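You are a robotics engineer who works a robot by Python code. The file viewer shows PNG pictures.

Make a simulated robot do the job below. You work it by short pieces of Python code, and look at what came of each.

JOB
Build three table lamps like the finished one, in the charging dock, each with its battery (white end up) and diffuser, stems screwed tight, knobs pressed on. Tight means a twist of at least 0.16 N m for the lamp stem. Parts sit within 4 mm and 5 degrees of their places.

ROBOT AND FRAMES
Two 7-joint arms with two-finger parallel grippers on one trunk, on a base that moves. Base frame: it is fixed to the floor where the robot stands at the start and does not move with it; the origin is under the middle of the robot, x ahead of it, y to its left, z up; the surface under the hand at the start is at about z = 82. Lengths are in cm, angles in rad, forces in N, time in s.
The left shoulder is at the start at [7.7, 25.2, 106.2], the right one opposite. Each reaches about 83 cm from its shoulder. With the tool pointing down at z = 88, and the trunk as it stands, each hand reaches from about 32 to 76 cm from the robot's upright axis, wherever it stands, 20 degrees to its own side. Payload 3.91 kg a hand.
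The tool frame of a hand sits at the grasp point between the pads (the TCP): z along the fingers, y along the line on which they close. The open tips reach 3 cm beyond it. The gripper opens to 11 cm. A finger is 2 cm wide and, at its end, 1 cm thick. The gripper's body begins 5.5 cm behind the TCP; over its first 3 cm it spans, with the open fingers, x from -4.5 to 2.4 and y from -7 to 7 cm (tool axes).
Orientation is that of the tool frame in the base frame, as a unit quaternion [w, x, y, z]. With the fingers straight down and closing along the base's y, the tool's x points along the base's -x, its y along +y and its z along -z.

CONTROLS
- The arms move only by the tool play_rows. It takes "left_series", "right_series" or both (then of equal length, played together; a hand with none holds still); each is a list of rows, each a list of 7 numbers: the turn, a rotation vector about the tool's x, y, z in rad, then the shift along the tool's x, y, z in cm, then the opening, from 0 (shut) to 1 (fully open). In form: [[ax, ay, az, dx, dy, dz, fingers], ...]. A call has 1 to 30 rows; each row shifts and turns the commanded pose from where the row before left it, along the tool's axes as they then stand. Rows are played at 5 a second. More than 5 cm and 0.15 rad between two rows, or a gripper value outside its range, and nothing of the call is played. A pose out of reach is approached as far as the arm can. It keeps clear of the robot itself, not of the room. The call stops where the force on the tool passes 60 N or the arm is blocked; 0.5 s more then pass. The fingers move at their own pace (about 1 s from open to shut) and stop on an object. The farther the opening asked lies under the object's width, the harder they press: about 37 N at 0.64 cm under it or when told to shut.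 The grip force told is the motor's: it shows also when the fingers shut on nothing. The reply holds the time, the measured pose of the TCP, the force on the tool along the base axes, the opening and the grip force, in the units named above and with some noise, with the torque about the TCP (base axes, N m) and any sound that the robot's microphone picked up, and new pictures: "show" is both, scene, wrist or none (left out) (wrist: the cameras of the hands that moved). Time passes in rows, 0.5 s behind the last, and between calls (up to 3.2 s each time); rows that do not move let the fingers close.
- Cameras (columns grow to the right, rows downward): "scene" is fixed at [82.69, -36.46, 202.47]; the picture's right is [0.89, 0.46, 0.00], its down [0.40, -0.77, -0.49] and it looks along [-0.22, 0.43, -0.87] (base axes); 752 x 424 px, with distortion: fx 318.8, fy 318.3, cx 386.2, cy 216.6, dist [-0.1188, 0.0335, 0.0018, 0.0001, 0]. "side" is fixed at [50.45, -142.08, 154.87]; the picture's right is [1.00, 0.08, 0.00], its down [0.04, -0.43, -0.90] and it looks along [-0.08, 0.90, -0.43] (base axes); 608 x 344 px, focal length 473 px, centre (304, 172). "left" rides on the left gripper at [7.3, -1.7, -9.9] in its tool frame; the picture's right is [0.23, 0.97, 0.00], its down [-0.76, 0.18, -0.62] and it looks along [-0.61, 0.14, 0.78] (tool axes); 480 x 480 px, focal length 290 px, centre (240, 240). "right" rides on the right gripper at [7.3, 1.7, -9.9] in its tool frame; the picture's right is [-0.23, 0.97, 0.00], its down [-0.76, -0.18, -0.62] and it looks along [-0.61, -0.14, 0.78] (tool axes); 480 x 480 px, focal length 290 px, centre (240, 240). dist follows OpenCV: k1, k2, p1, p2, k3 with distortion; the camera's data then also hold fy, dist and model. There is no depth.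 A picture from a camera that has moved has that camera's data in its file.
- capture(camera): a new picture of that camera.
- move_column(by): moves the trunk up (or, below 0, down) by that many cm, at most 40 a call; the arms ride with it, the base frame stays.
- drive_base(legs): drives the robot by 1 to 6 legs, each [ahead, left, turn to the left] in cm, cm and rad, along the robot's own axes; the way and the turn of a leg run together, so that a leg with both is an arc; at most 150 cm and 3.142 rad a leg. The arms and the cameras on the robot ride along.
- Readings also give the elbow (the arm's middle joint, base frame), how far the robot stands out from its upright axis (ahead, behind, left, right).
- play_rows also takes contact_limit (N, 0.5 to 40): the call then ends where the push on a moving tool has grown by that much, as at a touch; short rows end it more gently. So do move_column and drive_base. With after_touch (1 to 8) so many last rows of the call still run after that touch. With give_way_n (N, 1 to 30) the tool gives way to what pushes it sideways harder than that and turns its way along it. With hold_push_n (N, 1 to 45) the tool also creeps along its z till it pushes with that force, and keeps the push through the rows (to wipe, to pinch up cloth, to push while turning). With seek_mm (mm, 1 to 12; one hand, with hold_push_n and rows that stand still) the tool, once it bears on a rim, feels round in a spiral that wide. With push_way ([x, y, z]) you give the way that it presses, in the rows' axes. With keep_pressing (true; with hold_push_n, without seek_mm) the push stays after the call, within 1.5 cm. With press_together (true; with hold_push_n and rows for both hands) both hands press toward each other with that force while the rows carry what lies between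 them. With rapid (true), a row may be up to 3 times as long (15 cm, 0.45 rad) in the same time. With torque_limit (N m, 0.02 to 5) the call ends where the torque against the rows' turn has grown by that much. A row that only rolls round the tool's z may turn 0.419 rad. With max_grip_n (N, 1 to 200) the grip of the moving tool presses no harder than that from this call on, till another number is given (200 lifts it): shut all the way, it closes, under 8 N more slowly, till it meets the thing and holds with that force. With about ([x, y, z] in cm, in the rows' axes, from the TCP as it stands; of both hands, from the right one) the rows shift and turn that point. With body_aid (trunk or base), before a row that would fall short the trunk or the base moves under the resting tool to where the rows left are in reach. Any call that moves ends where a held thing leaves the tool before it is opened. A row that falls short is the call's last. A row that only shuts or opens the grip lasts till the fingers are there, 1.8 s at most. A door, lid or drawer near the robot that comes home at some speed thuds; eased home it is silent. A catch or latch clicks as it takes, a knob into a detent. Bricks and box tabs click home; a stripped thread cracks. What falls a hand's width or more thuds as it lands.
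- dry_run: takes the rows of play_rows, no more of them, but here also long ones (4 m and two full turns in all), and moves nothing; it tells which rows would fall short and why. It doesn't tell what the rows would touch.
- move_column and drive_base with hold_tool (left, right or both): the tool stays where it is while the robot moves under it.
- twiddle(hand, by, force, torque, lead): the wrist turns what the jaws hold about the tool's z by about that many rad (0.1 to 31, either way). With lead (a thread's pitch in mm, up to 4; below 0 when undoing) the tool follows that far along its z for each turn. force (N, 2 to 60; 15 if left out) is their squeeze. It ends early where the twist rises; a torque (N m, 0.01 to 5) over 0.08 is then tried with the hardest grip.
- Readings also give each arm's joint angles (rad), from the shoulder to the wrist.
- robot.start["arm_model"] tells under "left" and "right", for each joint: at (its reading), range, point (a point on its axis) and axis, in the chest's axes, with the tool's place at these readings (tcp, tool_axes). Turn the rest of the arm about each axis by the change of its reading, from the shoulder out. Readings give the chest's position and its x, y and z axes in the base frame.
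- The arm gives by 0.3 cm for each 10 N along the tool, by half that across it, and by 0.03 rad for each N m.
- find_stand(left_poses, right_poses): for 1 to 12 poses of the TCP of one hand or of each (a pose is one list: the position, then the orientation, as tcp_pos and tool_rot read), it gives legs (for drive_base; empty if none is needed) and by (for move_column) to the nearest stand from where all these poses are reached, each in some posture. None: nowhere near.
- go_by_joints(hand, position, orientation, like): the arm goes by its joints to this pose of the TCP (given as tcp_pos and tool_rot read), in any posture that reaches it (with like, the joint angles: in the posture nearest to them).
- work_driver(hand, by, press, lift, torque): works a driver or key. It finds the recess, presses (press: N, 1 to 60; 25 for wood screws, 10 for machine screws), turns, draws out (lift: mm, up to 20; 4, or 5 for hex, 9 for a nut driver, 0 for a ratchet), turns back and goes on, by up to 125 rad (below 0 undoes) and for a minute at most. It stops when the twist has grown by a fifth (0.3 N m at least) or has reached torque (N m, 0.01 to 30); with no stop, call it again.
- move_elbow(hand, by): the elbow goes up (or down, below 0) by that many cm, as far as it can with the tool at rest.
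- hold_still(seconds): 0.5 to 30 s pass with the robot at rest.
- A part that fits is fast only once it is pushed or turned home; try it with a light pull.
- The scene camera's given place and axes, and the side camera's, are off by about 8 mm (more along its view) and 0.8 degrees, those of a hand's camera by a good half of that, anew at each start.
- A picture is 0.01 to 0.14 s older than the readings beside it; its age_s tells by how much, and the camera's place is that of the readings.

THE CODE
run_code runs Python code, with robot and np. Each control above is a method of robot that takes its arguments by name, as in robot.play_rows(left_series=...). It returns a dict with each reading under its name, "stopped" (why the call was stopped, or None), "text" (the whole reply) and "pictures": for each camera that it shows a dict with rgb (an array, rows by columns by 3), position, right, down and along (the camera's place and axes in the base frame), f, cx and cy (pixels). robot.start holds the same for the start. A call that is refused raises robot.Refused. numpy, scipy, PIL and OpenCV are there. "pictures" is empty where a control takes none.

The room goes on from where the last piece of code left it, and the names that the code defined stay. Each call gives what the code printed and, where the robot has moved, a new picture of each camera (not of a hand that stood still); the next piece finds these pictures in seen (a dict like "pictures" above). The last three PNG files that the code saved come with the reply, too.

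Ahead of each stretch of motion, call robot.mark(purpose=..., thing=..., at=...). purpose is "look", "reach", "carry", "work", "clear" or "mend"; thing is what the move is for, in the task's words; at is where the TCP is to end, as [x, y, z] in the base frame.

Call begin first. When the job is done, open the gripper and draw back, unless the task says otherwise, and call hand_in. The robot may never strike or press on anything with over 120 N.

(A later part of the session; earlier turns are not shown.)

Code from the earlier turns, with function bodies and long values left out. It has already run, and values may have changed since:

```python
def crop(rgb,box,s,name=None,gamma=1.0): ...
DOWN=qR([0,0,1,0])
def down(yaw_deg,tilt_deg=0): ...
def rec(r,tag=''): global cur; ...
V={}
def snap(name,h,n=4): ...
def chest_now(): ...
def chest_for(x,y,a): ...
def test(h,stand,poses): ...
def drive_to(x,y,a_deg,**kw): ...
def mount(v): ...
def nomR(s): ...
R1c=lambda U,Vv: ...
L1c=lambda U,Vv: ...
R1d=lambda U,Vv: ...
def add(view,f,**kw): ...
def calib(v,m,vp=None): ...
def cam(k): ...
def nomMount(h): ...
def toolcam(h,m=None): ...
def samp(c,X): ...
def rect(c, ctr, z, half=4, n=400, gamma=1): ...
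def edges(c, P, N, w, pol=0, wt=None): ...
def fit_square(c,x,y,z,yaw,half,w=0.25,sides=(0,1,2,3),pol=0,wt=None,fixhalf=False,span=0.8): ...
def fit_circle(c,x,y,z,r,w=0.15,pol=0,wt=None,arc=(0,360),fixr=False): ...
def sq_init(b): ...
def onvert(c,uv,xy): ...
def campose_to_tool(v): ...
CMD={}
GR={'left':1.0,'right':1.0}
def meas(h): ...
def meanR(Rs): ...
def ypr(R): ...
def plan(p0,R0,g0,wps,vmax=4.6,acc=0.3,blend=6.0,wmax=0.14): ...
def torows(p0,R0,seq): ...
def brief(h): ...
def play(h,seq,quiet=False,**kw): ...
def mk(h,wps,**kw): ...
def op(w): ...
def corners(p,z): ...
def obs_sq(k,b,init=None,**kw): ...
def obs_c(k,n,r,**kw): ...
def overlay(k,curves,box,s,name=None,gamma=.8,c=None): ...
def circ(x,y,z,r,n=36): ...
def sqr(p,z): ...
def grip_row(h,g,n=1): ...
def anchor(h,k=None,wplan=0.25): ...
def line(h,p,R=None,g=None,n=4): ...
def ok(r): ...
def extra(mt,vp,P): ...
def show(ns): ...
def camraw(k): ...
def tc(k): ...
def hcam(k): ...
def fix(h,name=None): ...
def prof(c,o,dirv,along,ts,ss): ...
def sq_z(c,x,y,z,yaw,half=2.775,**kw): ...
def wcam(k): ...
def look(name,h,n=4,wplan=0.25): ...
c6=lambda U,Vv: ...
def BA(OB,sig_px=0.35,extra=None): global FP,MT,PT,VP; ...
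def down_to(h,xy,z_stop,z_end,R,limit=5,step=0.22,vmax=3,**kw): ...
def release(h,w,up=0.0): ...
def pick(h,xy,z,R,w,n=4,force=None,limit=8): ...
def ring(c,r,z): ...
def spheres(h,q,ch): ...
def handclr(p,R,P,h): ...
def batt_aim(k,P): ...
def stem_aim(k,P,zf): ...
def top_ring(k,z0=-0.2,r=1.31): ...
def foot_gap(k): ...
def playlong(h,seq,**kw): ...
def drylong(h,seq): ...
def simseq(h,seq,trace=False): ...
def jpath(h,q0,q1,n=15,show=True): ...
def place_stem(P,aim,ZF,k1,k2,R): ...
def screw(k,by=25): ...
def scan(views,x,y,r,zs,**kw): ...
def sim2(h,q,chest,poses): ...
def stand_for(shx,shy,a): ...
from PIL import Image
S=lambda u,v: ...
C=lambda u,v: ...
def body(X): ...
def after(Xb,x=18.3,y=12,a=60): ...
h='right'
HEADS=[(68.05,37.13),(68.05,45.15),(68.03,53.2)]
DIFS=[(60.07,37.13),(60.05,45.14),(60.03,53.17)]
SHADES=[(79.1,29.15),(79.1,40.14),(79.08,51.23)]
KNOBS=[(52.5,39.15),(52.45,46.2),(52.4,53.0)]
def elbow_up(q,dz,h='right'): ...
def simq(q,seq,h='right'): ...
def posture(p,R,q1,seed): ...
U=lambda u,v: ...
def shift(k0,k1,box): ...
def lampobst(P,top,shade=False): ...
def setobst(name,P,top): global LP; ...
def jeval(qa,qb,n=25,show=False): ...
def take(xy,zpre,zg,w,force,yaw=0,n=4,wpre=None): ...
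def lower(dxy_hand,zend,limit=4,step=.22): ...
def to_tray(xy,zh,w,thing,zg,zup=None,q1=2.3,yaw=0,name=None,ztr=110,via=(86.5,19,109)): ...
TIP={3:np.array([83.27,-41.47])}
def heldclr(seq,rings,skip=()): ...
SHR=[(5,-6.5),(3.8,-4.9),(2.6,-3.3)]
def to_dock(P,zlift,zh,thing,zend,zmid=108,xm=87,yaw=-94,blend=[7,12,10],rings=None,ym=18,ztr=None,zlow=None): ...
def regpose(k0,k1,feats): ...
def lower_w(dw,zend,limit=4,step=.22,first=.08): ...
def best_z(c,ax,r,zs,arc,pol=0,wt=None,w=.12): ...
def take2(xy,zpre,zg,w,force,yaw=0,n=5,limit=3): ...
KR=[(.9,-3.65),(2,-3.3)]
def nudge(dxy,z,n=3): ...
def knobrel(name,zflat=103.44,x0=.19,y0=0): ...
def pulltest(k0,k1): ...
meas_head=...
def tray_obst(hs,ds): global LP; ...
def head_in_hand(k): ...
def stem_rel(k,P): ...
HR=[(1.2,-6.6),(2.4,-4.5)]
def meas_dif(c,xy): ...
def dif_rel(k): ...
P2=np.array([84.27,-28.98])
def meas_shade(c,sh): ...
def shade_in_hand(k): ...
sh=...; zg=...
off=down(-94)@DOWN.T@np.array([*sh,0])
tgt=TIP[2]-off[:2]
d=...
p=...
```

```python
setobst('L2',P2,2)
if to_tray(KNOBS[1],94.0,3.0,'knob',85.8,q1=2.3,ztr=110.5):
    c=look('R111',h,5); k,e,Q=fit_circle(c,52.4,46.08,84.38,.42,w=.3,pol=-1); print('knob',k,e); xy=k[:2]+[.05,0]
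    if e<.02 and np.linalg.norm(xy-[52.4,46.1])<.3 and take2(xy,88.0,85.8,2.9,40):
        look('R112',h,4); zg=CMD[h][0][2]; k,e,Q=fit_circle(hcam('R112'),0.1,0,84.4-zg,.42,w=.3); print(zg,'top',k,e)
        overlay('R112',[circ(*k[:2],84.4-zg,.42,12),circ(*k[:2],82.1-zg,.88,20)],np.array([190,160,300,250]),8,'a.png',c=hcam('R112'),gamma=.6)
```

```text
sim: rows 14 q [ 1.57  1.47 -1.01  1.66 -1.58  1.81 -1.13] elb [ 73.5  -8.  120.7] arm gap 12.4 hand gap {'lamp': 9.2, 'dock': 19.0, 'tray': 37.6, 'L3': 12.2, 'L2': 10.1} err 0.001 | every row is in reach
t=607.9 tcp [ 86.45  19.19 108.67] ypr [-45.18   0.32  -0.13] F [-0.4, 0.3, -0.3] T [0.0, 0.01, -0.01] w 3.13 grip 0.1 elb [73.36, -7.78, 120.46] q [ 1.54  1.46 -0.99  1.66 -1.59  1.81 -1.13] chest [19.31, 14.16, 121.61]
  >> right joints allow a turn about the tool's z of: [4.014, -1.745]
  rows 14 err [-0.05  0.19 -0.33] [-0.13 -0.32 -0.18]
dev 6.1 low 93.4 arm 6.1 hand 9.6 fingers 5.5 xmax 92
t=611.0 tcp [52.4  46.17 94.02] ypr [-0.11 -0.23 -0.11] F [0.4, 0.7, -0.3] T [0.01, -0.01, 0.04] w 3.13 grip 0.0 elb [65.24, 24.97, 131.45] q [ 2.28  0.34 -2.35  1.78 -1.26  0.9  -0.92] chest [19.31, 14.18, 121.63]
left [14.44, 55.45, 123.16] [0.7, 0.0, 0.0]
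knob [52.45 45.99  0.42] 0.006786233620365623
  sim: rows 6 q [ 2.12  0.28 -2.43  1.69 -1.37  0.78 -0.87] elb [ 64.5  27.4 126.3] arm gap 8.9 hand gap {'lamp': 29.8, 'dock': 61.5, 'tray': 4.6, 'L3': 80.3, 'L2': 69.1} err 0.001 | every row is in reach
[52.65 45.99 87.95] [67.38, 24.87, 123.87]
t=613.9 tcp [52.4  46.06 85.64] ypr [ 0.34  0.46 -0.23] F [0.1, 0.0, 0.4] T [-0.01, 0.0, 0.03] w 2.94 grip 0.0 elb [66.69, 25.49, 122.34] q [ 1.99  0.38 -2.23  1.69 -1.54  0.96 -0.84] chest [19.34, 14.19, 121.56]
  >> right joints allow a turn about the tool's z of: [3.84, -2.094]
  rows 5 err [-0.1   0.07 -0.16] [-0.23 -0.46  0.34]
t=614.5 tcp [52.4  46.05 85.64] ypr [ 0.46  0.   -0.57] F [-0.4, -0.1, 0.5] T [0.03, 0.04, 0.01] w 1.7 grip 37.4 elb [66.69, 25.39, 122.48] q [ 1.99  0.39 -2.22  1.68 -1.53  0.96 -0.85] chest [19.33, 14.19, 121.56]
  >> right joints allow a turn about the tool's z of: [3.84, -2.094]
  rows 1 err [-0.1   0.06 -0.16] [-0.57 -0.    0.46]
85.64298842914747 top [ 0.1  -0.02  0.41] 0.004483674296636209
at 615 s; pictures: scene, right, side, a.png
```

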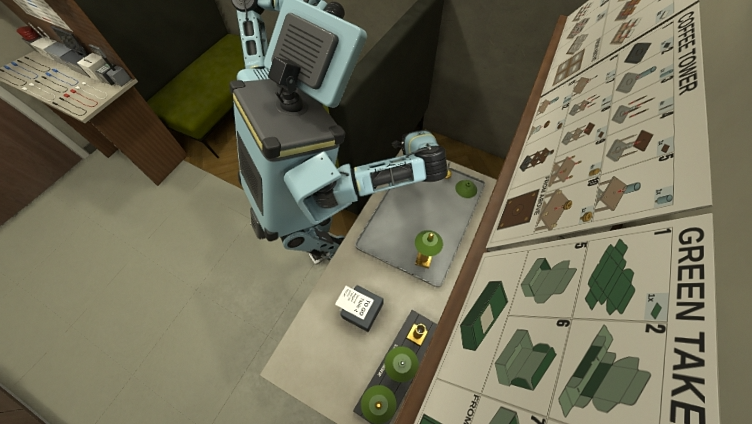

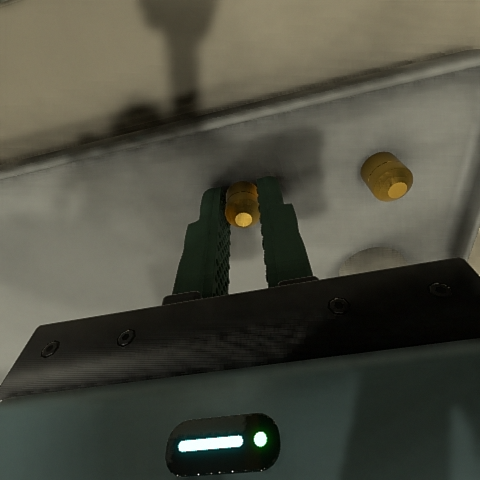

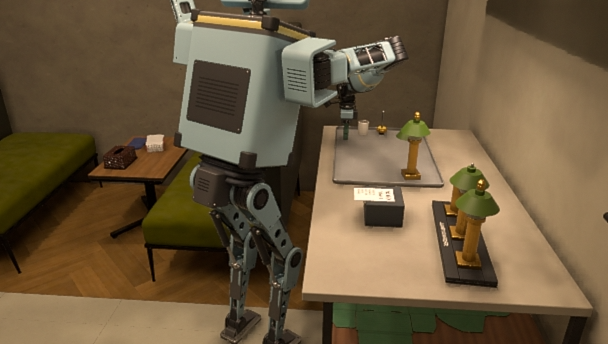

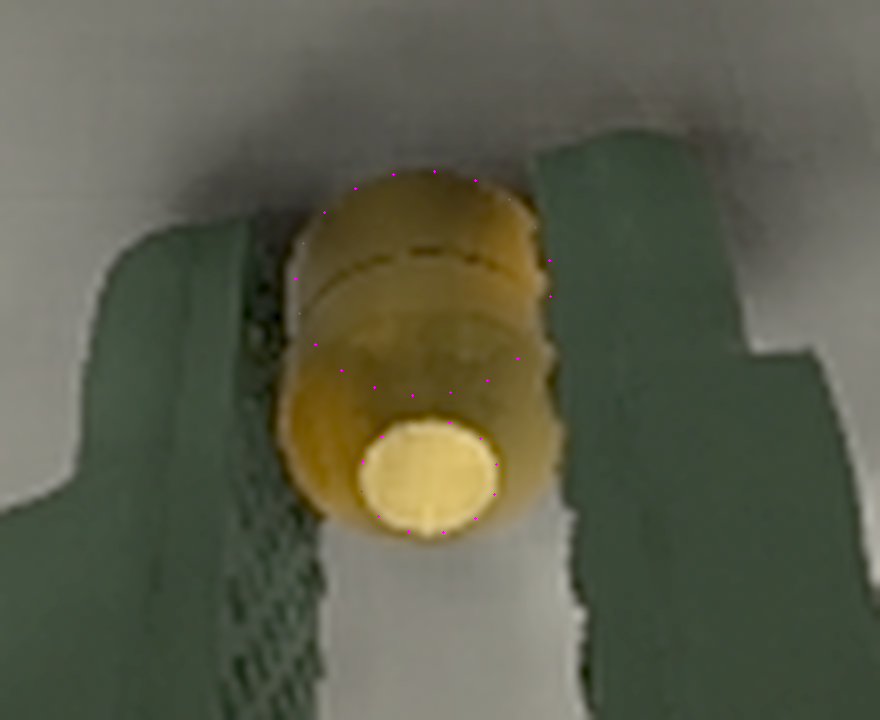

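```python
offk=down(-94)@DOWN.T@np.array([k[0],k[1],0]); T2=np.array([84.28,-28.92])
if to_dock(T2-offk[:2],101,110.3,'knob',108.1,zmid=109,xm=87,rings=KR):
    k,kb,rim,fl=knobrel('R113',x0=.1); d=fl[:2]+[.08,.04]-kb[:2]; print('corr',d)
    crop(V['R113']['rgb'],(200,140,290,235),9,'a.png',gamma=.65)
```

```text
sim: rows 26 q [ 2.01  2.3  -1.29  1.36 -1.74  1.92 -1.44] elb [ 55.1 -27.5 119.3] arm gap 9.8 hand gap {'lamp': 8.3, 'dock': 19.3, 'tray': 5.6, 'L3': 11.9, 'L2': 10.5} err 0.001 | every row is in reach
held {'lamp': 6.6, 'dock': 10.2, 'tray': 6.4, 'L3': 8.8, 'L2': 1.4}
t=620.4 tcp [ 84.05 -29.17 110.05] ypr [-94.46   0.34   0.47] F [-0.3, -0.8, -0.9] T [0.0, 0.0, -0.06] w 1.7 grip 37.1 elb [53.22, -28.27, 124.64] q [ 1.75  2.36 -1.35  1.36 -1.49  1.7  -1.44] chest [19.32, 14.21, 121.62]
  >> right joints allow a turn about the tool's z of: [5.76, -1.571]
  rows 26 err [-0.26 -0.35 -0.25] [ 0.47 -0.34 -0.46]
left [14.46, 55.45, 123.12] [-0.5, 0.4, -0.3]
tcp [ 84.02 -29.21 110.  ] knob top [ 0.1  -0.01  0.41] bottom [ 0.06 -0.01] rim [-0.37  0.13] flat [-0.38  0.15] hub foot [-0.38  0.15]
corr [-0.36  0.21]
at 620 s; pictures: scene, right, side, a.png
```

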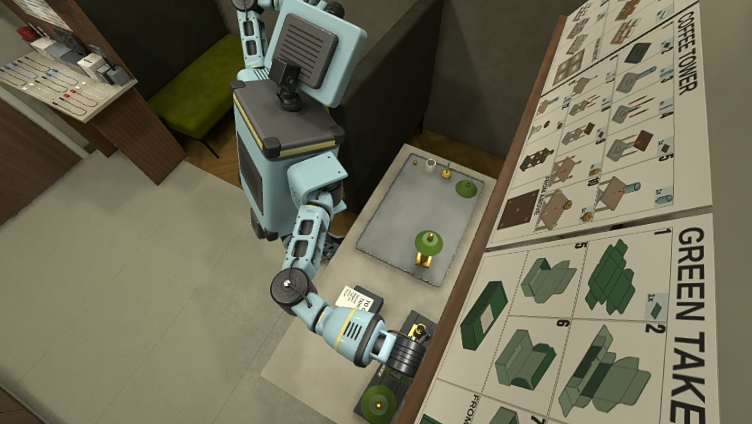

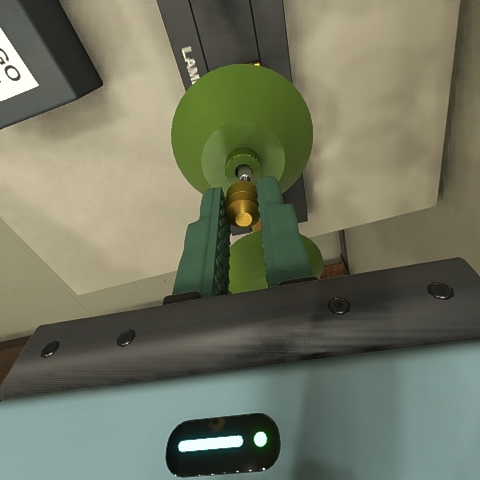

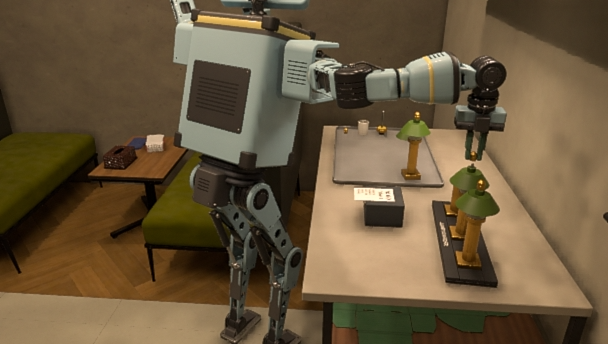

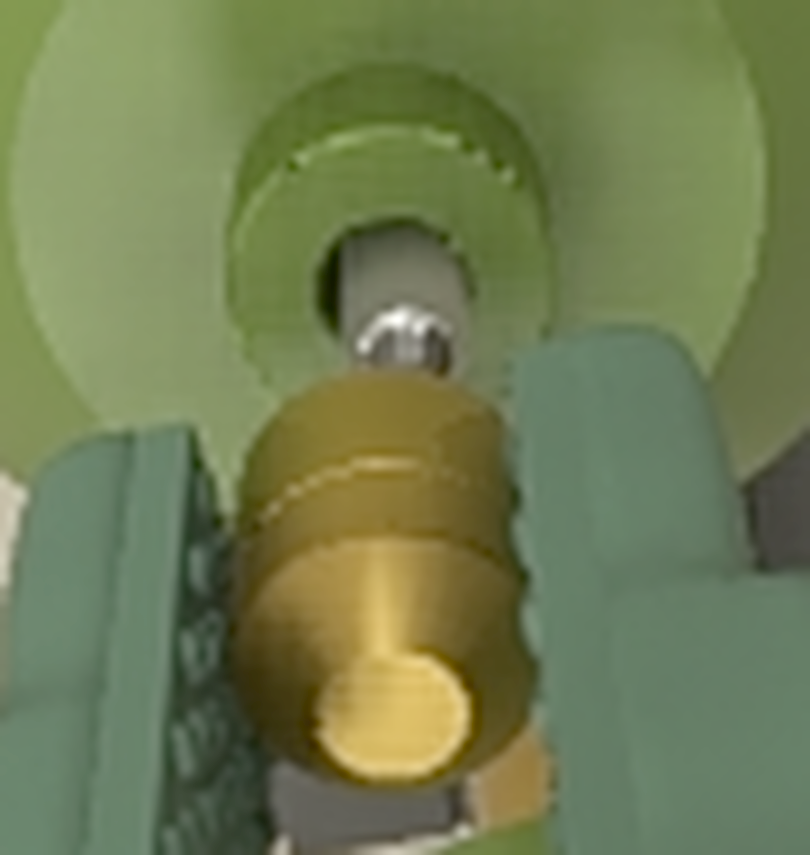

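```python
def aim_knob(kb,fl,rel,z,n=3,zflat=103.44):
    p,R=CMD[h]; W=p+R@DOWN.T@np.array([fl[0]+rel[0],fl[1]+rel[1],zflat-p[2]]); Rn=down(ypr(R)[0])
    t=W-Rn@DOWN.T@np.array([kb[0],kb[1],0]); t[2]=z
    return play(h,line(h,t,Rn,None,n),contact_limit=4)
r=aim_knob(kb,fl,(.08,.04),109.15)
k,kb,rim,fl=knobrel('R114',x0=.1); d=fl[:2]+[.08,.04]-kb[:2]; print('corr',d)
```

```text
t=621.5 tcp [ 84.12 -28.69 109.1 ] ypr [-94.46  -0.15   0.33] F [-0.6, -0.5, 0.5] T [0.02, 0.01, 0.01] w 1.7 grip 37.5 elb [53.62, -27.77, 124.0] q [ 1.77  2.35 -1.37  1.37 -1.51  1.71 -1.42] chest [19.23, 14.03, 121.6]
  >> right joints allow a turn about the tool's z of: [4.363, -1.571]
  rows 3 err [-0.18  0.12 -0.05] [ 0.33  0.15 -0.02]
tcp [ 84.17 -28.71 109.12] knob top [ 0.1  -0.01  0.41] bottom [ 0.06 -0.02] rim [0.12 0.08] flat [0.11 0.07] hub foot [0.1  0.07]
corr [0.12 0.14]
at 621 s; pictures: scene, right, side
```

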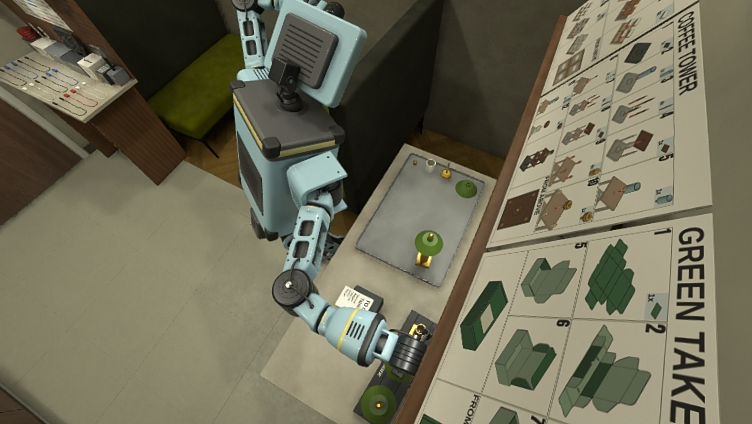

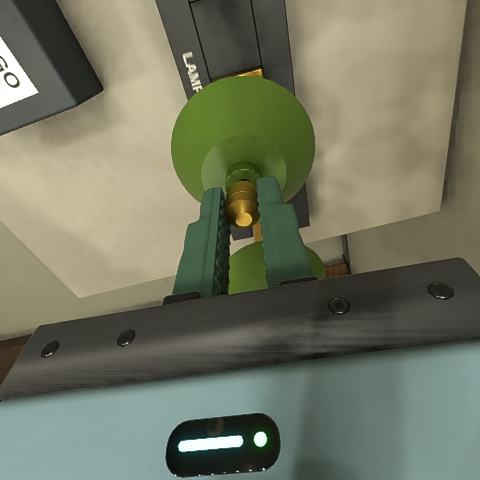

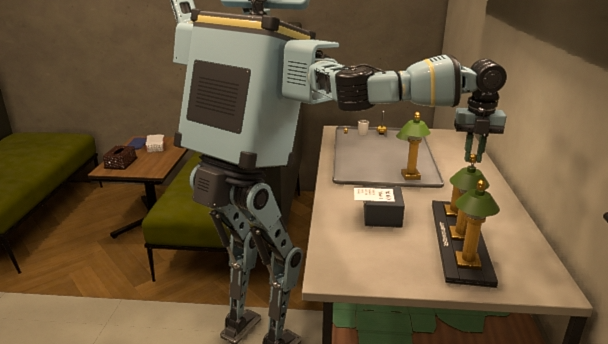

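```python
p,R=CMD[h]; dw=(R@DOWN.T@np.array([.11,.13,0]))[:2]
robot.mark(purpose='work',thing='knob',at=[float(p[0]+dw[0]),float(p[1]+dw[1]),108.05])
r=lower_w(dw,107.6,limit=6,step=.15,first=.05)
k,kb,rim,fl=knobrel('R115',x0=.1); print('rise',CMD[h][0][2]-zg)
crop(V['R115']['rgb'],(200,140,290,235),9,'a.png',gamma=.65);
```

```text
t=623.8 tcp [ 84.36 -28.84 108.02] ypr [-94.46  -0.08   0.08] F [-0.3, -0.4, 4.2] T [-0.07, -0.03, -0.04] w 1.7 grip 36.8 elb [53.87, -28.03, 123.65] q [ 1.79  2.35 -1.41  1.37 -1.52  1.68 -1.42] chest [19.2, 14.03, 121.6]
  >> right joints allow a turn about the tool's z of: [4.363, -1.571] | heard: snap
  rows 10 err [ 0.07 -0.01  0.3 ] [-0.09 -0.03 -0.01]
tcp [ 84.31 -28.84 107.99] knob top [ 0.09 -0.01  0.41] bottom [0.06 0.  ] rim [-0.07 -0.04] flat [-0.07 -0.05] hub foot [-0.07 -0.04]
rise 22.34601035855931
at 624 s; pictures: scene, right, side, a.png
```

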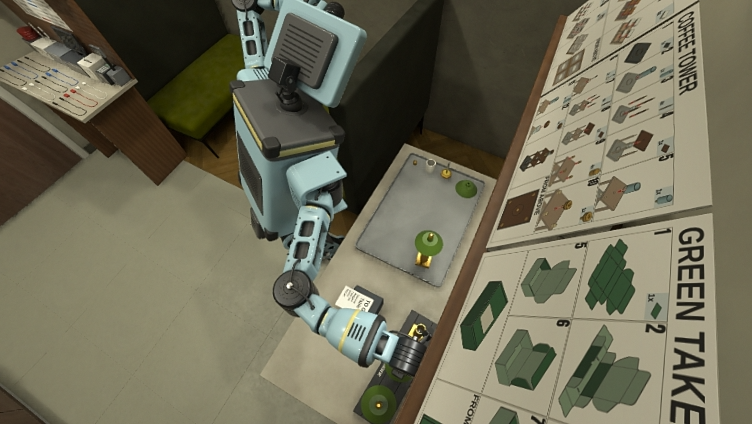

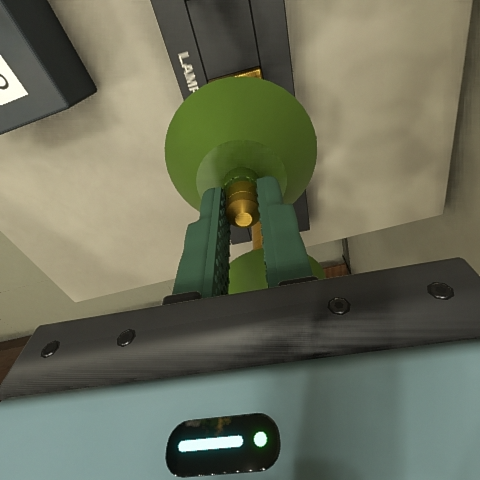

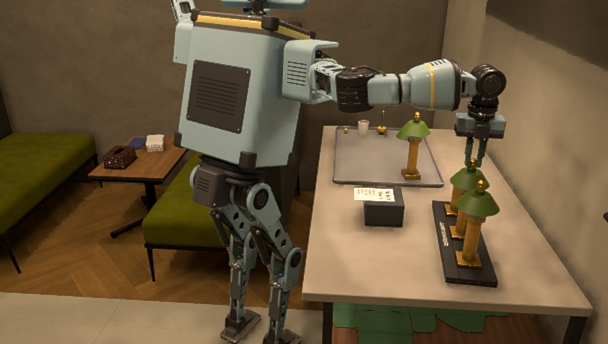

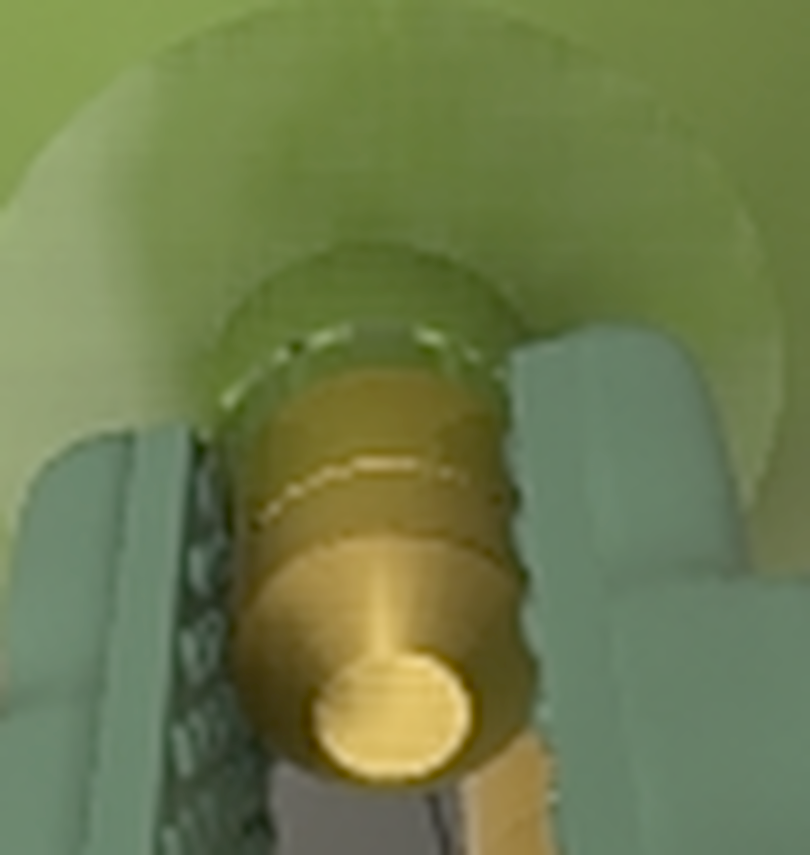

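```python
def pull_and_set(k0,k1,pre=0.0):
    p,R=CMD[h]; zs=p[2]; CMD[h]=(p-[0,0,pre],R)
    robot.mark(purpose='work',thing='knob',at=[float(p[0]),float(p[1]),float(zs+.4)])
    s=line(h,p+[0,0,.42],n=3 if pre else 2); s+=[s[-1]]*2
    r=play(h,s,contact_limit=11); print(r.get('right_mean force'))
    look(k1,h,4); dz=CMD[h][0][2]-zs; print('dz',dz); S_={}
    for n,b in {'shade L':(158,125,180,175),'shade R':(305,125,325,165),'hub':(226,162,258,174),'knob':(232,205,256,228),'bg':(60,75,110,125)}.items():
        try: S_[n]=shift(k0,k1,b)[0]; print(n,S_[n])
        except Exception: print(n,'-')
    held=dz>.22 and abs(S_['hub'][1])<.7 and abs(S_['shade L'][0]-S_['shade R'][0])<1.0
    print('held',held)
    if held:
        robot.mark(purpose='work',thing='knob',at=[float(p[0]),float(p[1]),float(zs)])
        r=lower((0,0),zs-.5,limit=5,step=.2); print('seat',CMD[h][0][2],zs)
    return held
held=pull_and_set('R115','R116',pre=.25)
if held and abs(CMD[h][0][2]-108.0)<.2:
    p,R=CMD[h]; robot.mark(purpose='clear',thing='knob',at=[float(p[0]),float(p[1]),112.0])
    r=play(h,release(h,3.0),quiet=True); look('R117',h,2); brief(h); setobst('L2',P2,3)
```

```text
t=625.0 tcp [ 84.35 -28.86 108.35] ypr [-94.46  -0.23   0.25] F [0.1, 0.6, -1.9] T [-0.03, 0.01, -0.02] w 1.7 grip 36.7 elb [53.57, -27.95, 123.81] q [ 1.78  2.35 -1.39  1.36 -1.51  1.69 -1.43] chest [19.24, 14.01, 121.6]
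  >> right joints allow a turn about the tool's z of: [4.363, -1.571]
  rows 5 err [ 0.04 -0.02 -0.06] [ 0.17  0.1  -0.02]
[0.15, 0.07, -2.14]
dz 0.39557395971532117
shade L [-0.06 -0.11]
shade R [-0.09 -0.47]
hub [-0.05 -0.14]
knob [0.09 0.04]
bg [ 1.26 -1.11]
held True
t=626.5 tcp [ 84.42 -28.79 107.98] ypr [-94.37  -0.32   0.01] F [-1.7, -0.7, 0.0] T [-0.11, 0.07, 0.0] w 1.7 grip 37.1 elb [53.8, -28.16, 123.74] q [ 1.78  2.34 -1.41  1.36 -1.51  1.68 -1.42] chest [19.19, 14.02, 121.59]
  >> right joints allow a turn about the tool's z of: [4.363, -1.571] | stopped in row 4 (right hand): the force on the tool changed by as much as was asked; the commanded pose now lies on the row's line, as far along as the tool got
  rows 4 err [0.09 0.11 0.4 ] [-0.15  0.12  0.06]
seat 107.98 107.98899878770678
t=627.1 tcp [ 84.52 -28.64 107.95] ypr [-94.37  -0.32   0.01] F [-0.6, 0.9, -0.3] T [-0.02, 0.0, 0.0] w 2.98 grip 0.0 elb [53.78, -27.72, 123.73] q [ 1.78  2.34 -1.41  1.36 -1.51  1.68 -1.42] chest [19.22, 14.02, 121.6]
  >> right joints allow a turn about the tool's z of: [4.363, -1.571]
at 627 s; pictures: scene, right, side
```

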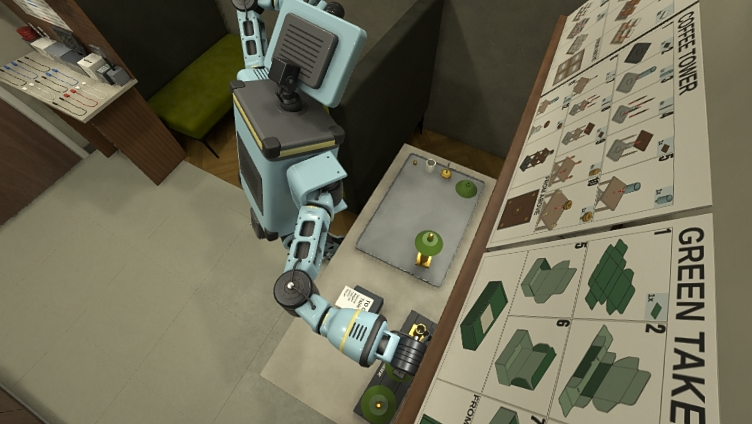

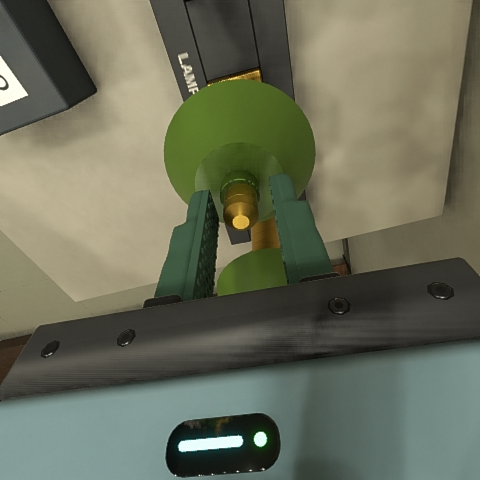

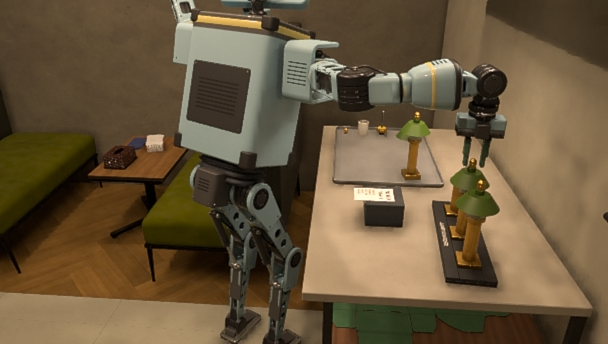

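```python
if to_tray(HEADS[2],100.0,2.4,'lamp head',89.0,zup=112.5,ztr=111,q1=2.2):
    c=look('R118',h,4); xy=meas_head(c,(67.95,53.1)); print(xy)
    tray_obst([],[2])
    if np.linalg.norm(xy-[67.95,53.1])<.3 and take2(xy,92.0,89.0,1.9,35,n=3,limit=6):
        look('R119',h,3); zg=CMD[h][0][2]; a=head_in_hand('R119'); print(zg)
```

```text
sim: rows 14 q [ 1.67  1.47 -1.13  1.65 -1.57  1.8  -1.13] elb [ 73.5  -8.1 121. ] arm gap 10.1 hand gap {'lamp': 9.3, 'dock': 18.4, 'tray': 37.6, 'L3': 11.1, 'L2': 7.8} err 0.001 | every row is in reach
t=630.4 tcp [ 86.36  18.95 108.97] ypr [-44.67   0.21  -0.09] F [-0.4, -0.7, -0.2] T [0.03, 0.0, 0.03] w 2.39 grip 0.1 elb [73.44, -7.95, 120.97] q [ 1.61  1.47 -1.06  1.67 -1.58  1.81 -1.13] chest [19.21, 14.0, 121.65]
  >> right joints allow a turn about the tool's z of: [4.014, -1.745]
  rows 14 err [-0.14 -0.05 -0.03] [-0.09 -0.21  0.33]
dev 2.8 low 98.5 arm 6.6 hand 9.7 fingers 2.6 xmax 92
t=633.4 tcp [ 68.16  53.25 100.05] ypr [-0.11  0.    0.23] F [0.3, -0.4, -0.9] T [0.01, 0.01, -0.04] w 2.39 grip 0.1 elb [67.3, 23.74, 128.47] q [ 2.19  0.42 -2.23  1.19 -1.09  1.21 -1.51] chest [19.23, 14.01, 121.56]
left [14.45, 55.42, 123.14] [-0.4, -1.0, 0.4]
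disc [67.95 53.02  2.4 ] tip [67.94 53.02  0.26]
[67.95 53.02]
  sim: rows 7 q [ 1.98  0.37 -2.26  1.09 -1.14  1.05 -1.52] elb [ 66.5  25.6 122.1] arm gap 10.3 hand gap {'lamp': 30.5, 'dock': 62.6, 'tray': 7.6, 'L3': 83.4, 'L2': 71.3} err 0.001 | every row is in reach
[67.95 53.06 91.88] [67.13, 24.67, 122.69]
t=636.8 tcp [68.12 53.1  89.05] ypr [ 0.11 -0.11  0.11] F [-0.2, 0.7, -0.5] T [0.01, 0.01, -0.02] w 1.89 grip 0.0 elb [66.99, 25.16, 120.89] q [ 1.93  0.4  -2.16  1.09 -1.24  1.1  -1.51] chest [19.2, 14.08, 121.74]
  >> right joints allow a turn about the tool's z of: [4.538, -1.396]
  rows 3 err [0.17 0.08 0.05] [0.11 0.11 0.11]
t=637.4 tcp [68.09 53.11 89.04] ypr [ 0.11 -0.11  0.11] F [-0.5, 0.3, -0.6] T [-0.01, -0.01, 0.01] w 0.72 grip 37.4 elb [66.99, 25.16, 120.89] q [ 1.93  0.4  -2.16  1.09 -1.24  1.1  -1.51] chest [19.18, 14.1, 121.74]
  >> right joints allow a turn about the tool's z of: [4.538, -1.396]
  rows 1 err [0.14 0.09 0.04] [0.11 0.11 0.11]
disc in hand [ 0.02 -0.05  2.39] 0.004255575086930419
88.99187740993034
at 637 s; pictures: scene, right, side
```

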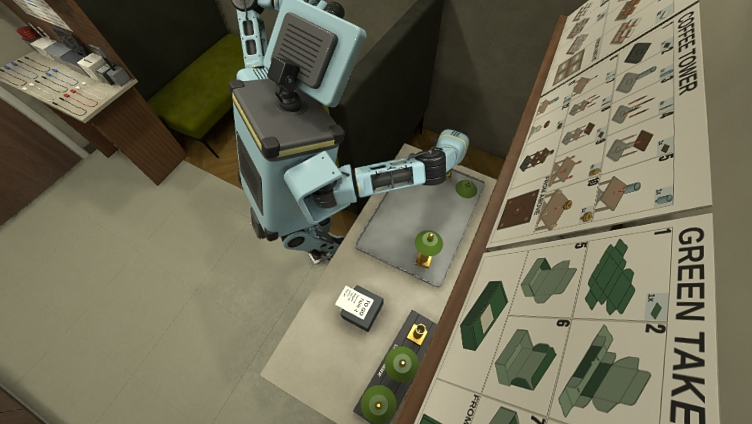

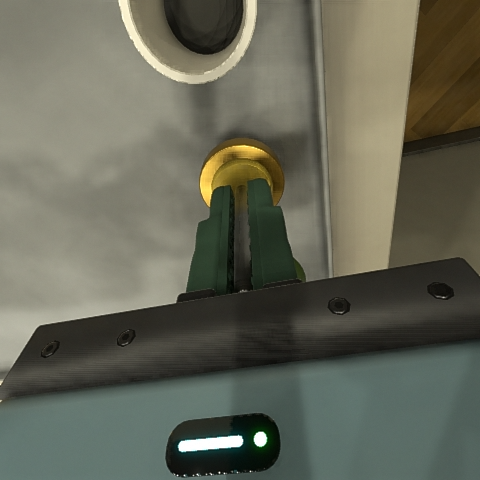

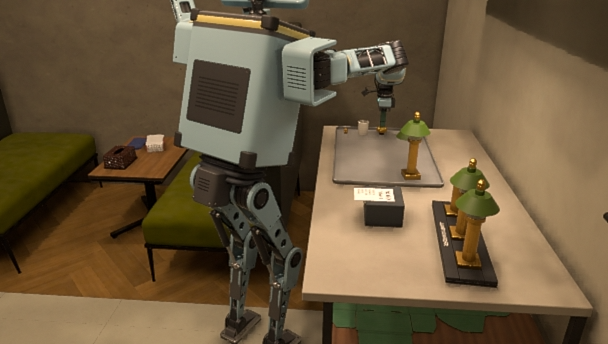

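```python
P1=np.array([85.14,-16.5]); off=down(-94)@DOWN.T@np.array([a[0],a[1],0])
if to_dock(P1-off[:2],100,106.8,'lamp head',101.8,zmid=108,xm=88.5,ym=17,rings=HR):
    c=look('R120',h,4); p,R=CMD[h]; print(p,ypr(R)); a=head_in_hand('R120'); b,b2,b3=stem_rel('R120',P1)
    simseq(h,line(h,[*P1,101.3],down(-94),None,4))
    overlay('R120',[circ(*b,96.35,1.32),circ(*b2,96.35,1.6),circ(*b3,84.8,1.6)],np.array([200,80,280,160]),10,'a.png',c=c)
```

```text
sim: rows 22 q [ 2.26  2.23 -1.5   1.66 -1.78  1.96 -1.08] elb [ 57.9 -25.6 114.7] arm gap 11.5 hand gap {'lamp': 7.9, 'dock': 15.9, 'tray': 8.8, 'L3': 20.0, 'L2': 9.2} err 0.001 | every row is in reach
held {'lamp': 5.9, 'dock': 3.8, 'tray': 3.5, 'L3': 17.7, 'L2': 5.6}
t=642.1 tcp [ 85.2  -16.59 107.01] ypr [-93.81   0.08  -0.08] F [-0.1, 0.2, -1.8] T [0.0, 0.0, -0.02] w 0.72 grip 37.3 elb [56.38, -26.89, 121.38] q [ 1.89  2.25 -1.43  1.66 -1.57  1.72 -1.06] chest [19.18, 14.08, 121.77]
  >> right joints allow a turn about the tool's z of: [4.014, -1.92]
  rows 22 err [ 0.01 -0.1   0.21] [-0.08 -0.08  0.19]
left [14.47, 55.44, 123.12] [0.7, -0.5, 0.1]
[ 85.18 -16.58 106.96] [-93.9    0.07  -0.04]
disc in hand [ 0.01 -0.05  2.38] 0.011488241407099586
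stem in (array([ 85.11, -16.4 ,   1.32]), np.float64(0.004185902912084538)) out (array([ 85.15, -16.44,   1.6 ]), np.float64(0.011304952898443799)) foot (array([ 85.1 , -16.43,   1.6 ]), np.float64(0.009091097583200813))
  sim: rows 4 q [ 1.94  2.27 -1.6   1.67 -1.61  1.59 -1.05] elb [ 56.2 -27.1 120. ] arm gap 9.0 hand gap {'lamp': 18.4, 'dock': 10.4, 'tray': 66.6, 'L3': 17.0, 'L2': 6.7} err 0.000 | every row is in reach
at 642 s; pictures: scene, right, side, a.png
```

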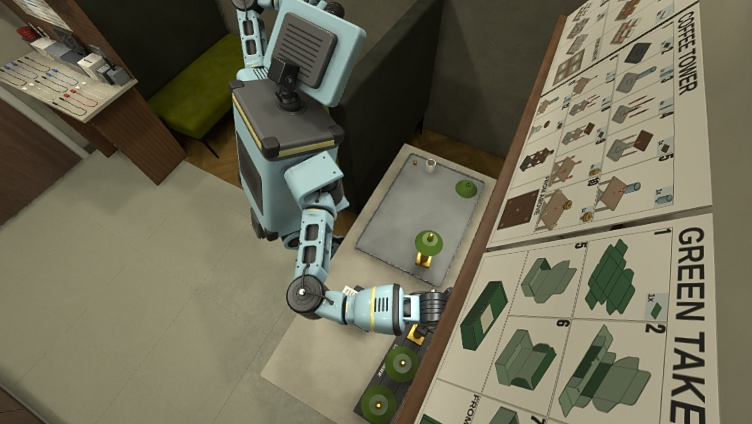

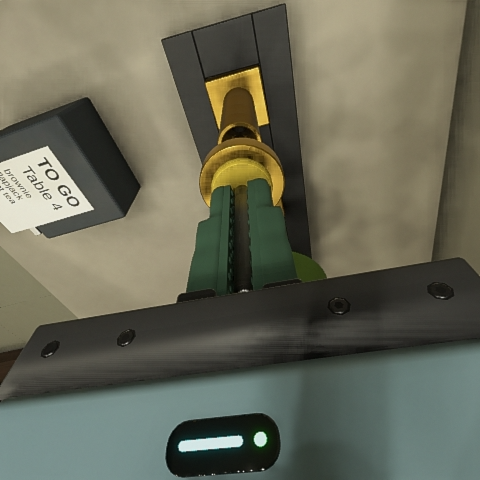

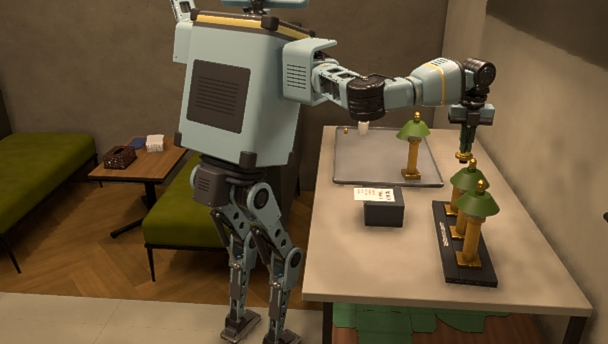

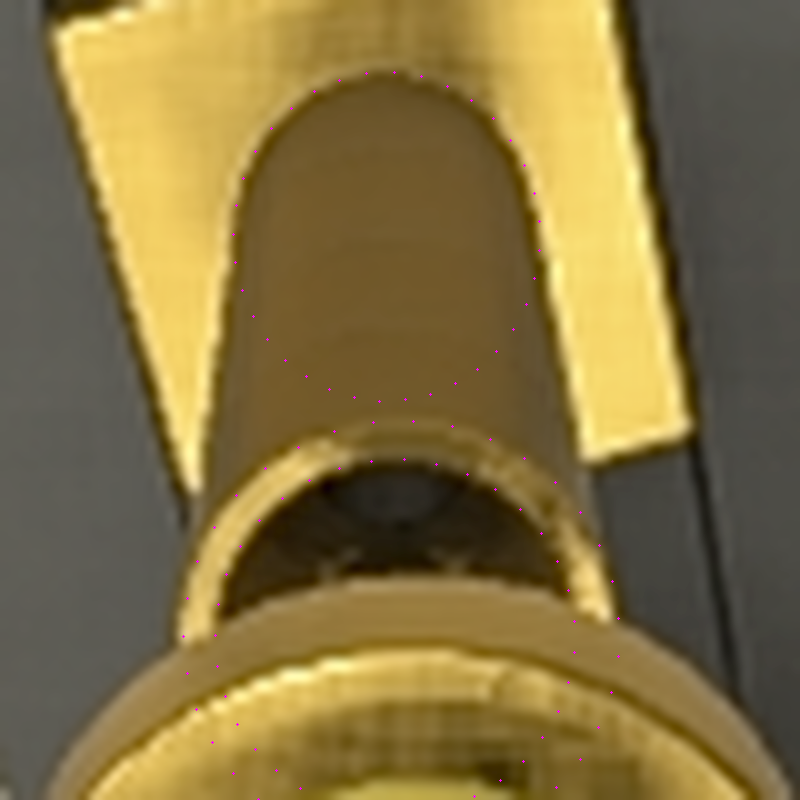

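```python
P1=np.array([85.12,-16.42]); off=R@DOWN.T@np.array([.01,-.05,0]); tgt=P1-off[:2]
r=down_to(h,tgt,103.85,101.15,down(-94),limit=6)
c=look('R121',h,3); p,R=CMD[h]; print(p,'rise',p[2]-zg); a=head_in_hand('R121')
print('foot in hand',fit_circle(hcam('R121'),0.0,-.04,84.8-p[2],1.6,w=.25,pol=1,arc=(120,240),fixr=True)[:2])
if abs(p[2]-zg-12.76)<.18 and abs(a[0]-.01)<.08:
    robot.mark(purpose='clear',thing='lamp head',at=[float(p[0]),float(p[1]),110.5])
    r=play(h,release(h,2.4),quiet=True); fix(h); setobst('L1',P1,0); brief(h)
```

```text
at [ 85.18 -16.43 103.78] [-93.93   0.06  -0.06] aim [ 85.17 -16.41]
t=645.1 tcp [ 85.03 -16.16 103.36] ypr [-93.89   0.08  -0.08] F [-0.3, -0.3, 0.1] T [-0.02, -0.04, 0.0] w 0.72 grip 36.7 elb [56.38, -26.96, 120.47] q [ 1.92  2.27 -1.53  1.68 -1.58  1.63 -1.05] chest [19.19, 14.32, 121.41]
  >> right joints allow a turn about the tool's z of: [4.014, -1.92] | stopped in row 6 (right hand): the force on the tool changed by as much as was asked; the commanded pose now lies on the row's line, as far along as the tool got
  rows 12 err [-0.14  0.25  2.03] [-0.08 -0.08  0.11]
[ 85.08 -16.22 103.35] rise 14.357449858644728
disc in hand [ 0.01 -0.05  2.38] 0.011079934660877644
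foot in hand (array([ 0.23, -0.09,  1.6 ]), np.float64(0.008820222952026002))
at 645 s; pictures: scene, right, side
```

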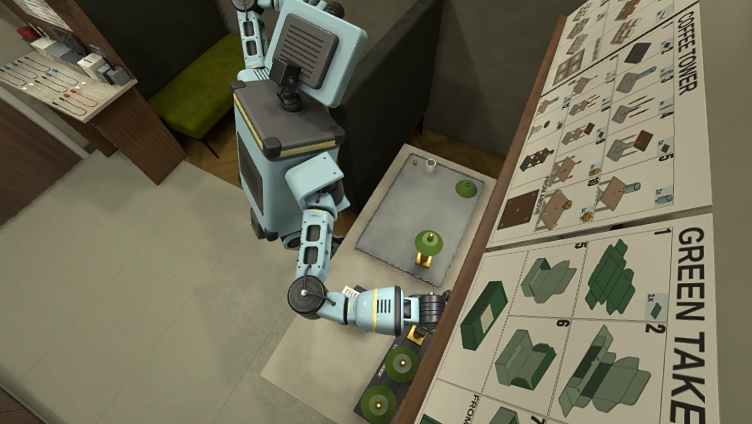

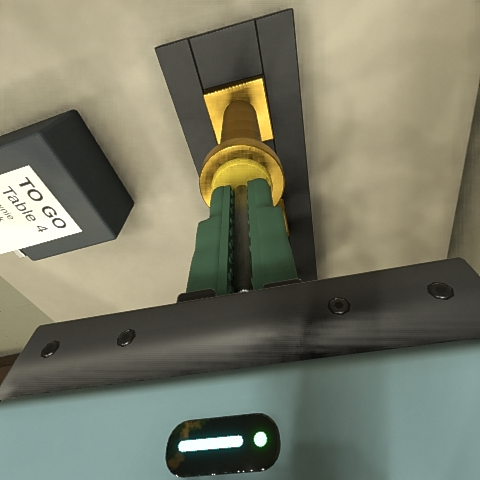

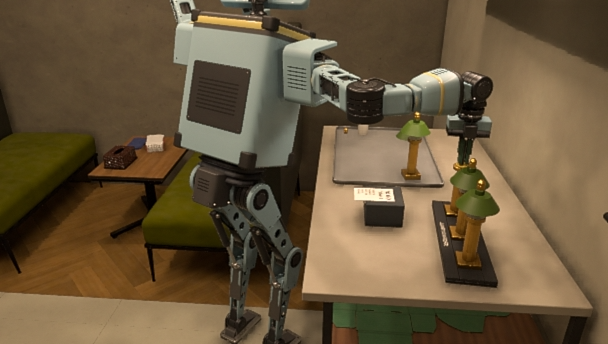

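```python
p,R=CMD[h]; dw=(R@DOWN.T@np.array([.2,-.03,0])); t=p+dw
robot.mark(purpose='carry',thing='lamp head',at=[float(t[0]),float(t[1]),101.8])
zs=np.r_[p[2]+.12,p[2]+.1,np.arange(p[2]-.08,101.15,-.2)]
r=play(h,[(np.array([t[0],t[1],z]) if i else np.array([*(p+dw*.6)[:2],z]),R,GR[h]) for i,z in enumerate(zs)],contact_limit=6)
c=look('R122',h,3); p,R=CMD[h]; print(p,'rise',p[2]-zg); a=head_in_hand('R122')
print('foot in hand',fit_circle(hcam('R122'),0.0,-.04,84.8-p[2],1.6,w=.25,pol=1,arc=(120,240),fixr=True)[:2])
if abs(p[2]-zg-12.76)<.18 and abs(a[0]-.01)<.08:
    robot.mark(purpose='clear',thing='lamp head',at=[float(p[0]),float(p[1]),110.5])
    r=play(h,release(h,2.4),quiet=True); fix(h); setobst('L1',P1,0); brief(h)
```

```text
t=648.3 tcp [ 85.16 -16.54 101.61] ypr [-93.89   0.08  -0.08] F [-0.1, 1.1, 0.0] T [-0.02, 0.03, 0.0] w 0.72 grip 37.4 elb [56.17, -27.09, 120.39] q [ 1.91  2.27 -1.58  1.67 -1.59  1.58 -1.06] chest [19.19, 14.31, 121.41]
  >> right joints allow a turn about the tool's z of: [4.014, -1.92] | stopped in row 13 (right hand): the force on the tool changed by as much as was asked; the commanded pose now lies on the row's line, as far along as the tool got
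  rows 13 err [ 0.12 -0.13  0.34] [-0.01  0.03 -0.  ]
[ 85.18 -16.5  101.63] rise 12.639945732636335
disc in hand [ 0.01 -0.06  2.39] 0.00955394860621217
foot in hand (array([-0.1 , -0.05,  1.6 ]), np.float64(0.028444777253202824))
t=648.9 tcp [ 85.16 -16.53 101.61] ypr [-93.89   0.08  -0.08] F [0.2, -0.1, 0.2] T [0.03, -0.01, -0.01] w 2.44 grip 0.1 elb [56.17, -27.09, 120.39] q [ 1.91  2.27 -1.58  1.67 -1.59  1.58 -1.06] chest [19.2, 14.31, 121.41]
  >> right joints allow a turn about the tool's z of: [4.014, -1.92]
at 649 s; pictures: scene, right, side
```

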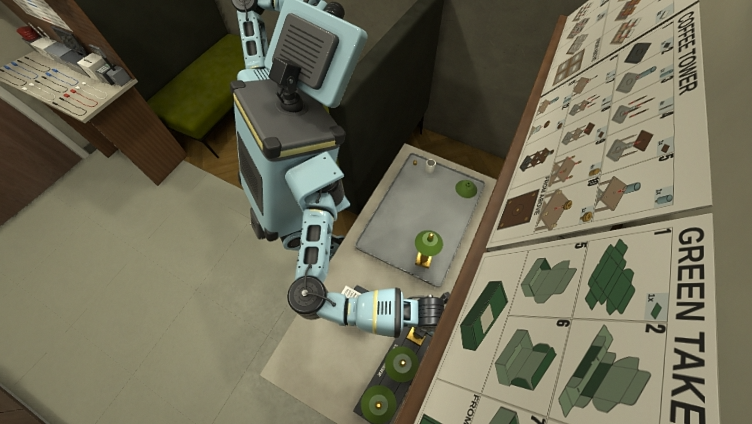

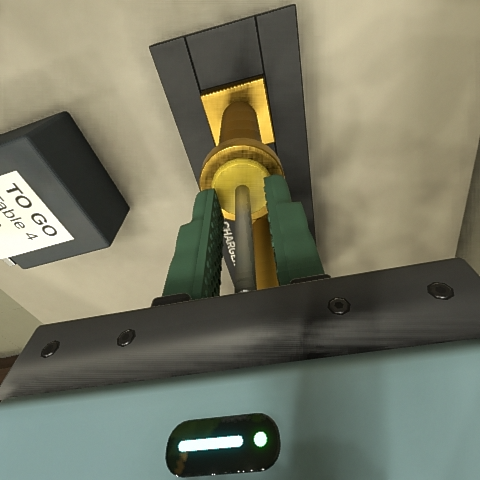

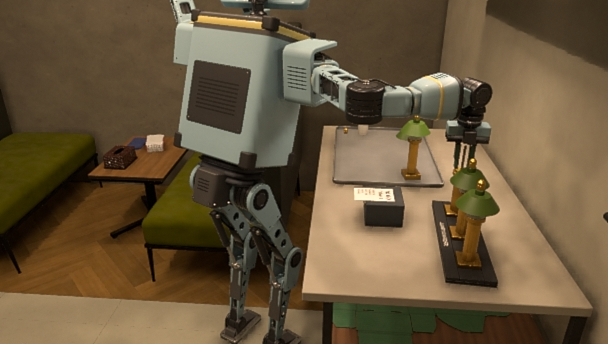

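```python
if to_tray(DIFS[2],97.5,5.8,'diffuser',87.5,zup=111.5,q1=2.25,via=(87,19,109)):
    c=look('R123',h,4); xy=meas_dif(c,(59.95,53.05)); print(xy)
    if np.linalg.norm(xy-[59.95,53.05])<.3:
        tray_obst([],[])
        if take2(xy,91.6,87.5,5.6,15,n=4,limit=6):
            look('R124',h,3); zg=CMD[h][0][2]; hc=hcam('R124'); a=fit_circle(hc,0,0,87.68-zg,2.13,w=.25,pol=-1,arc=(125,235),fixr=True)[0]; print(zg,a)
```

```text
sim: rows 13 q [ 1.8   1.47 -1.25  1.63 -1.57  1.8  -1.15] elb [ 73.4  -7.9 121.1] arm gap 5.4 hand gap {'lamp': 9.3, 'dock': 12.0, 'tray': 43.3, 'L3': 17.8, 'L2': 7.4, 'L1': 3.1} err 0.001 | every row is in reach
t=652.0 tcp [ 87.11  19.07 109.03] ypr [-45.03  -0.15  -0.06] F [-0.5, -0.5, 0.3] T [-0.02, 0.0, -0.01] w 5.7 grip 0.0 elb [73.77, -7.58, 120.12] q [ 1.57  1.46 -1.    1.63 -1.59  1.83 -1.15] chest [19.22, 14.35, 121.36]
  >> right joints allow a turn about the tool's z of: [4.014, -1.745]
  rows 13 err [0.11 0.07 0.03] [-0.06  0.15 -0.03]
dev 2.9 low 96.2 arm 5.7 hand 10.2 fingers 5.0 xmax 93
t=655.1 tcp [60.09 53.1  97.48] ypr [-0.34 -0.12 -0.23] F [-0.4, 0.6, -0.2] T [-0.02, 0.0, 0.0] w 5.7 grip 0.1 elb [64.64, 25.96, 129.95] q [ 2.23  0.32 -2.31  1.37 -1.06  1.08 -1.3 ] chest [19.25, 14.24, 121.53]
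left [14.47, 55.46, 123.08] [-0.5, 0.4, 0.7]
dif (array([59.85, 53.06,  2.13]), np.float64(0.012528377964648785)) (array([59.85, 53.06,  1.83]), np.float64(0.015210721890296375))
[59.85 53.06]
  sim: rows 6 q [ 2.05  0.27 -2.36  1.28 -1.14  0.93 -1.29] elb [ 64.2  28.  124. ] arm gap 18.5 hand gap {'lamp': 32.5, 'dock': 64.9, 'L3': 84.9, 'L2': 73.2, 'L1': 64.1} err 0.001 | every row is in reach
[59.82 53.13 91.67] [65.8, 26.31, 124.87]
t=658.8 tcp [59.81 52.99 87.44] ypr [ 0.11  0.   -0.11] F [-0.1, -0.1, -0.3] T [0.0, 0.0, 0.02] w 5.62 grip 0.1 elb [65.58, 26.98, 121.91] q [ 1.97  0.33 -2.21  1.28 -1.28  1.02 -1.25] chest [19.26, 14.25, 121.51]
  >> right joints allow a turn about the tool's z of: [4.363, -1.745]
  rows 4 err [-0.04 -0.07 -0.06] [-0.11  0.    0.11]
t=659.9 tcp [59.84 52.98 87.47] ypr [ 0.11  0.11 -0.11] F [0.8, 0.3, -0.9] T [0.01, -0.04, -0.02] w 4.24 grip 14.7 elb [65.58, 26.98, 121.91] q [ 1.97  0.33 -2.21  1.28 -1.28  1.02 -1.25] chest [19.26, 14.25, 121.51]
  >> right joints allow a turn about the tool's z of: [4.363, -1.745]
  rows 1 err [-0.01 -0.08 -0.03] [-0.11 -0.11  0.11]
87.42814638755988 [-0.   -0.02  2.13]
at 660 s; pictures: scene, right, side
```

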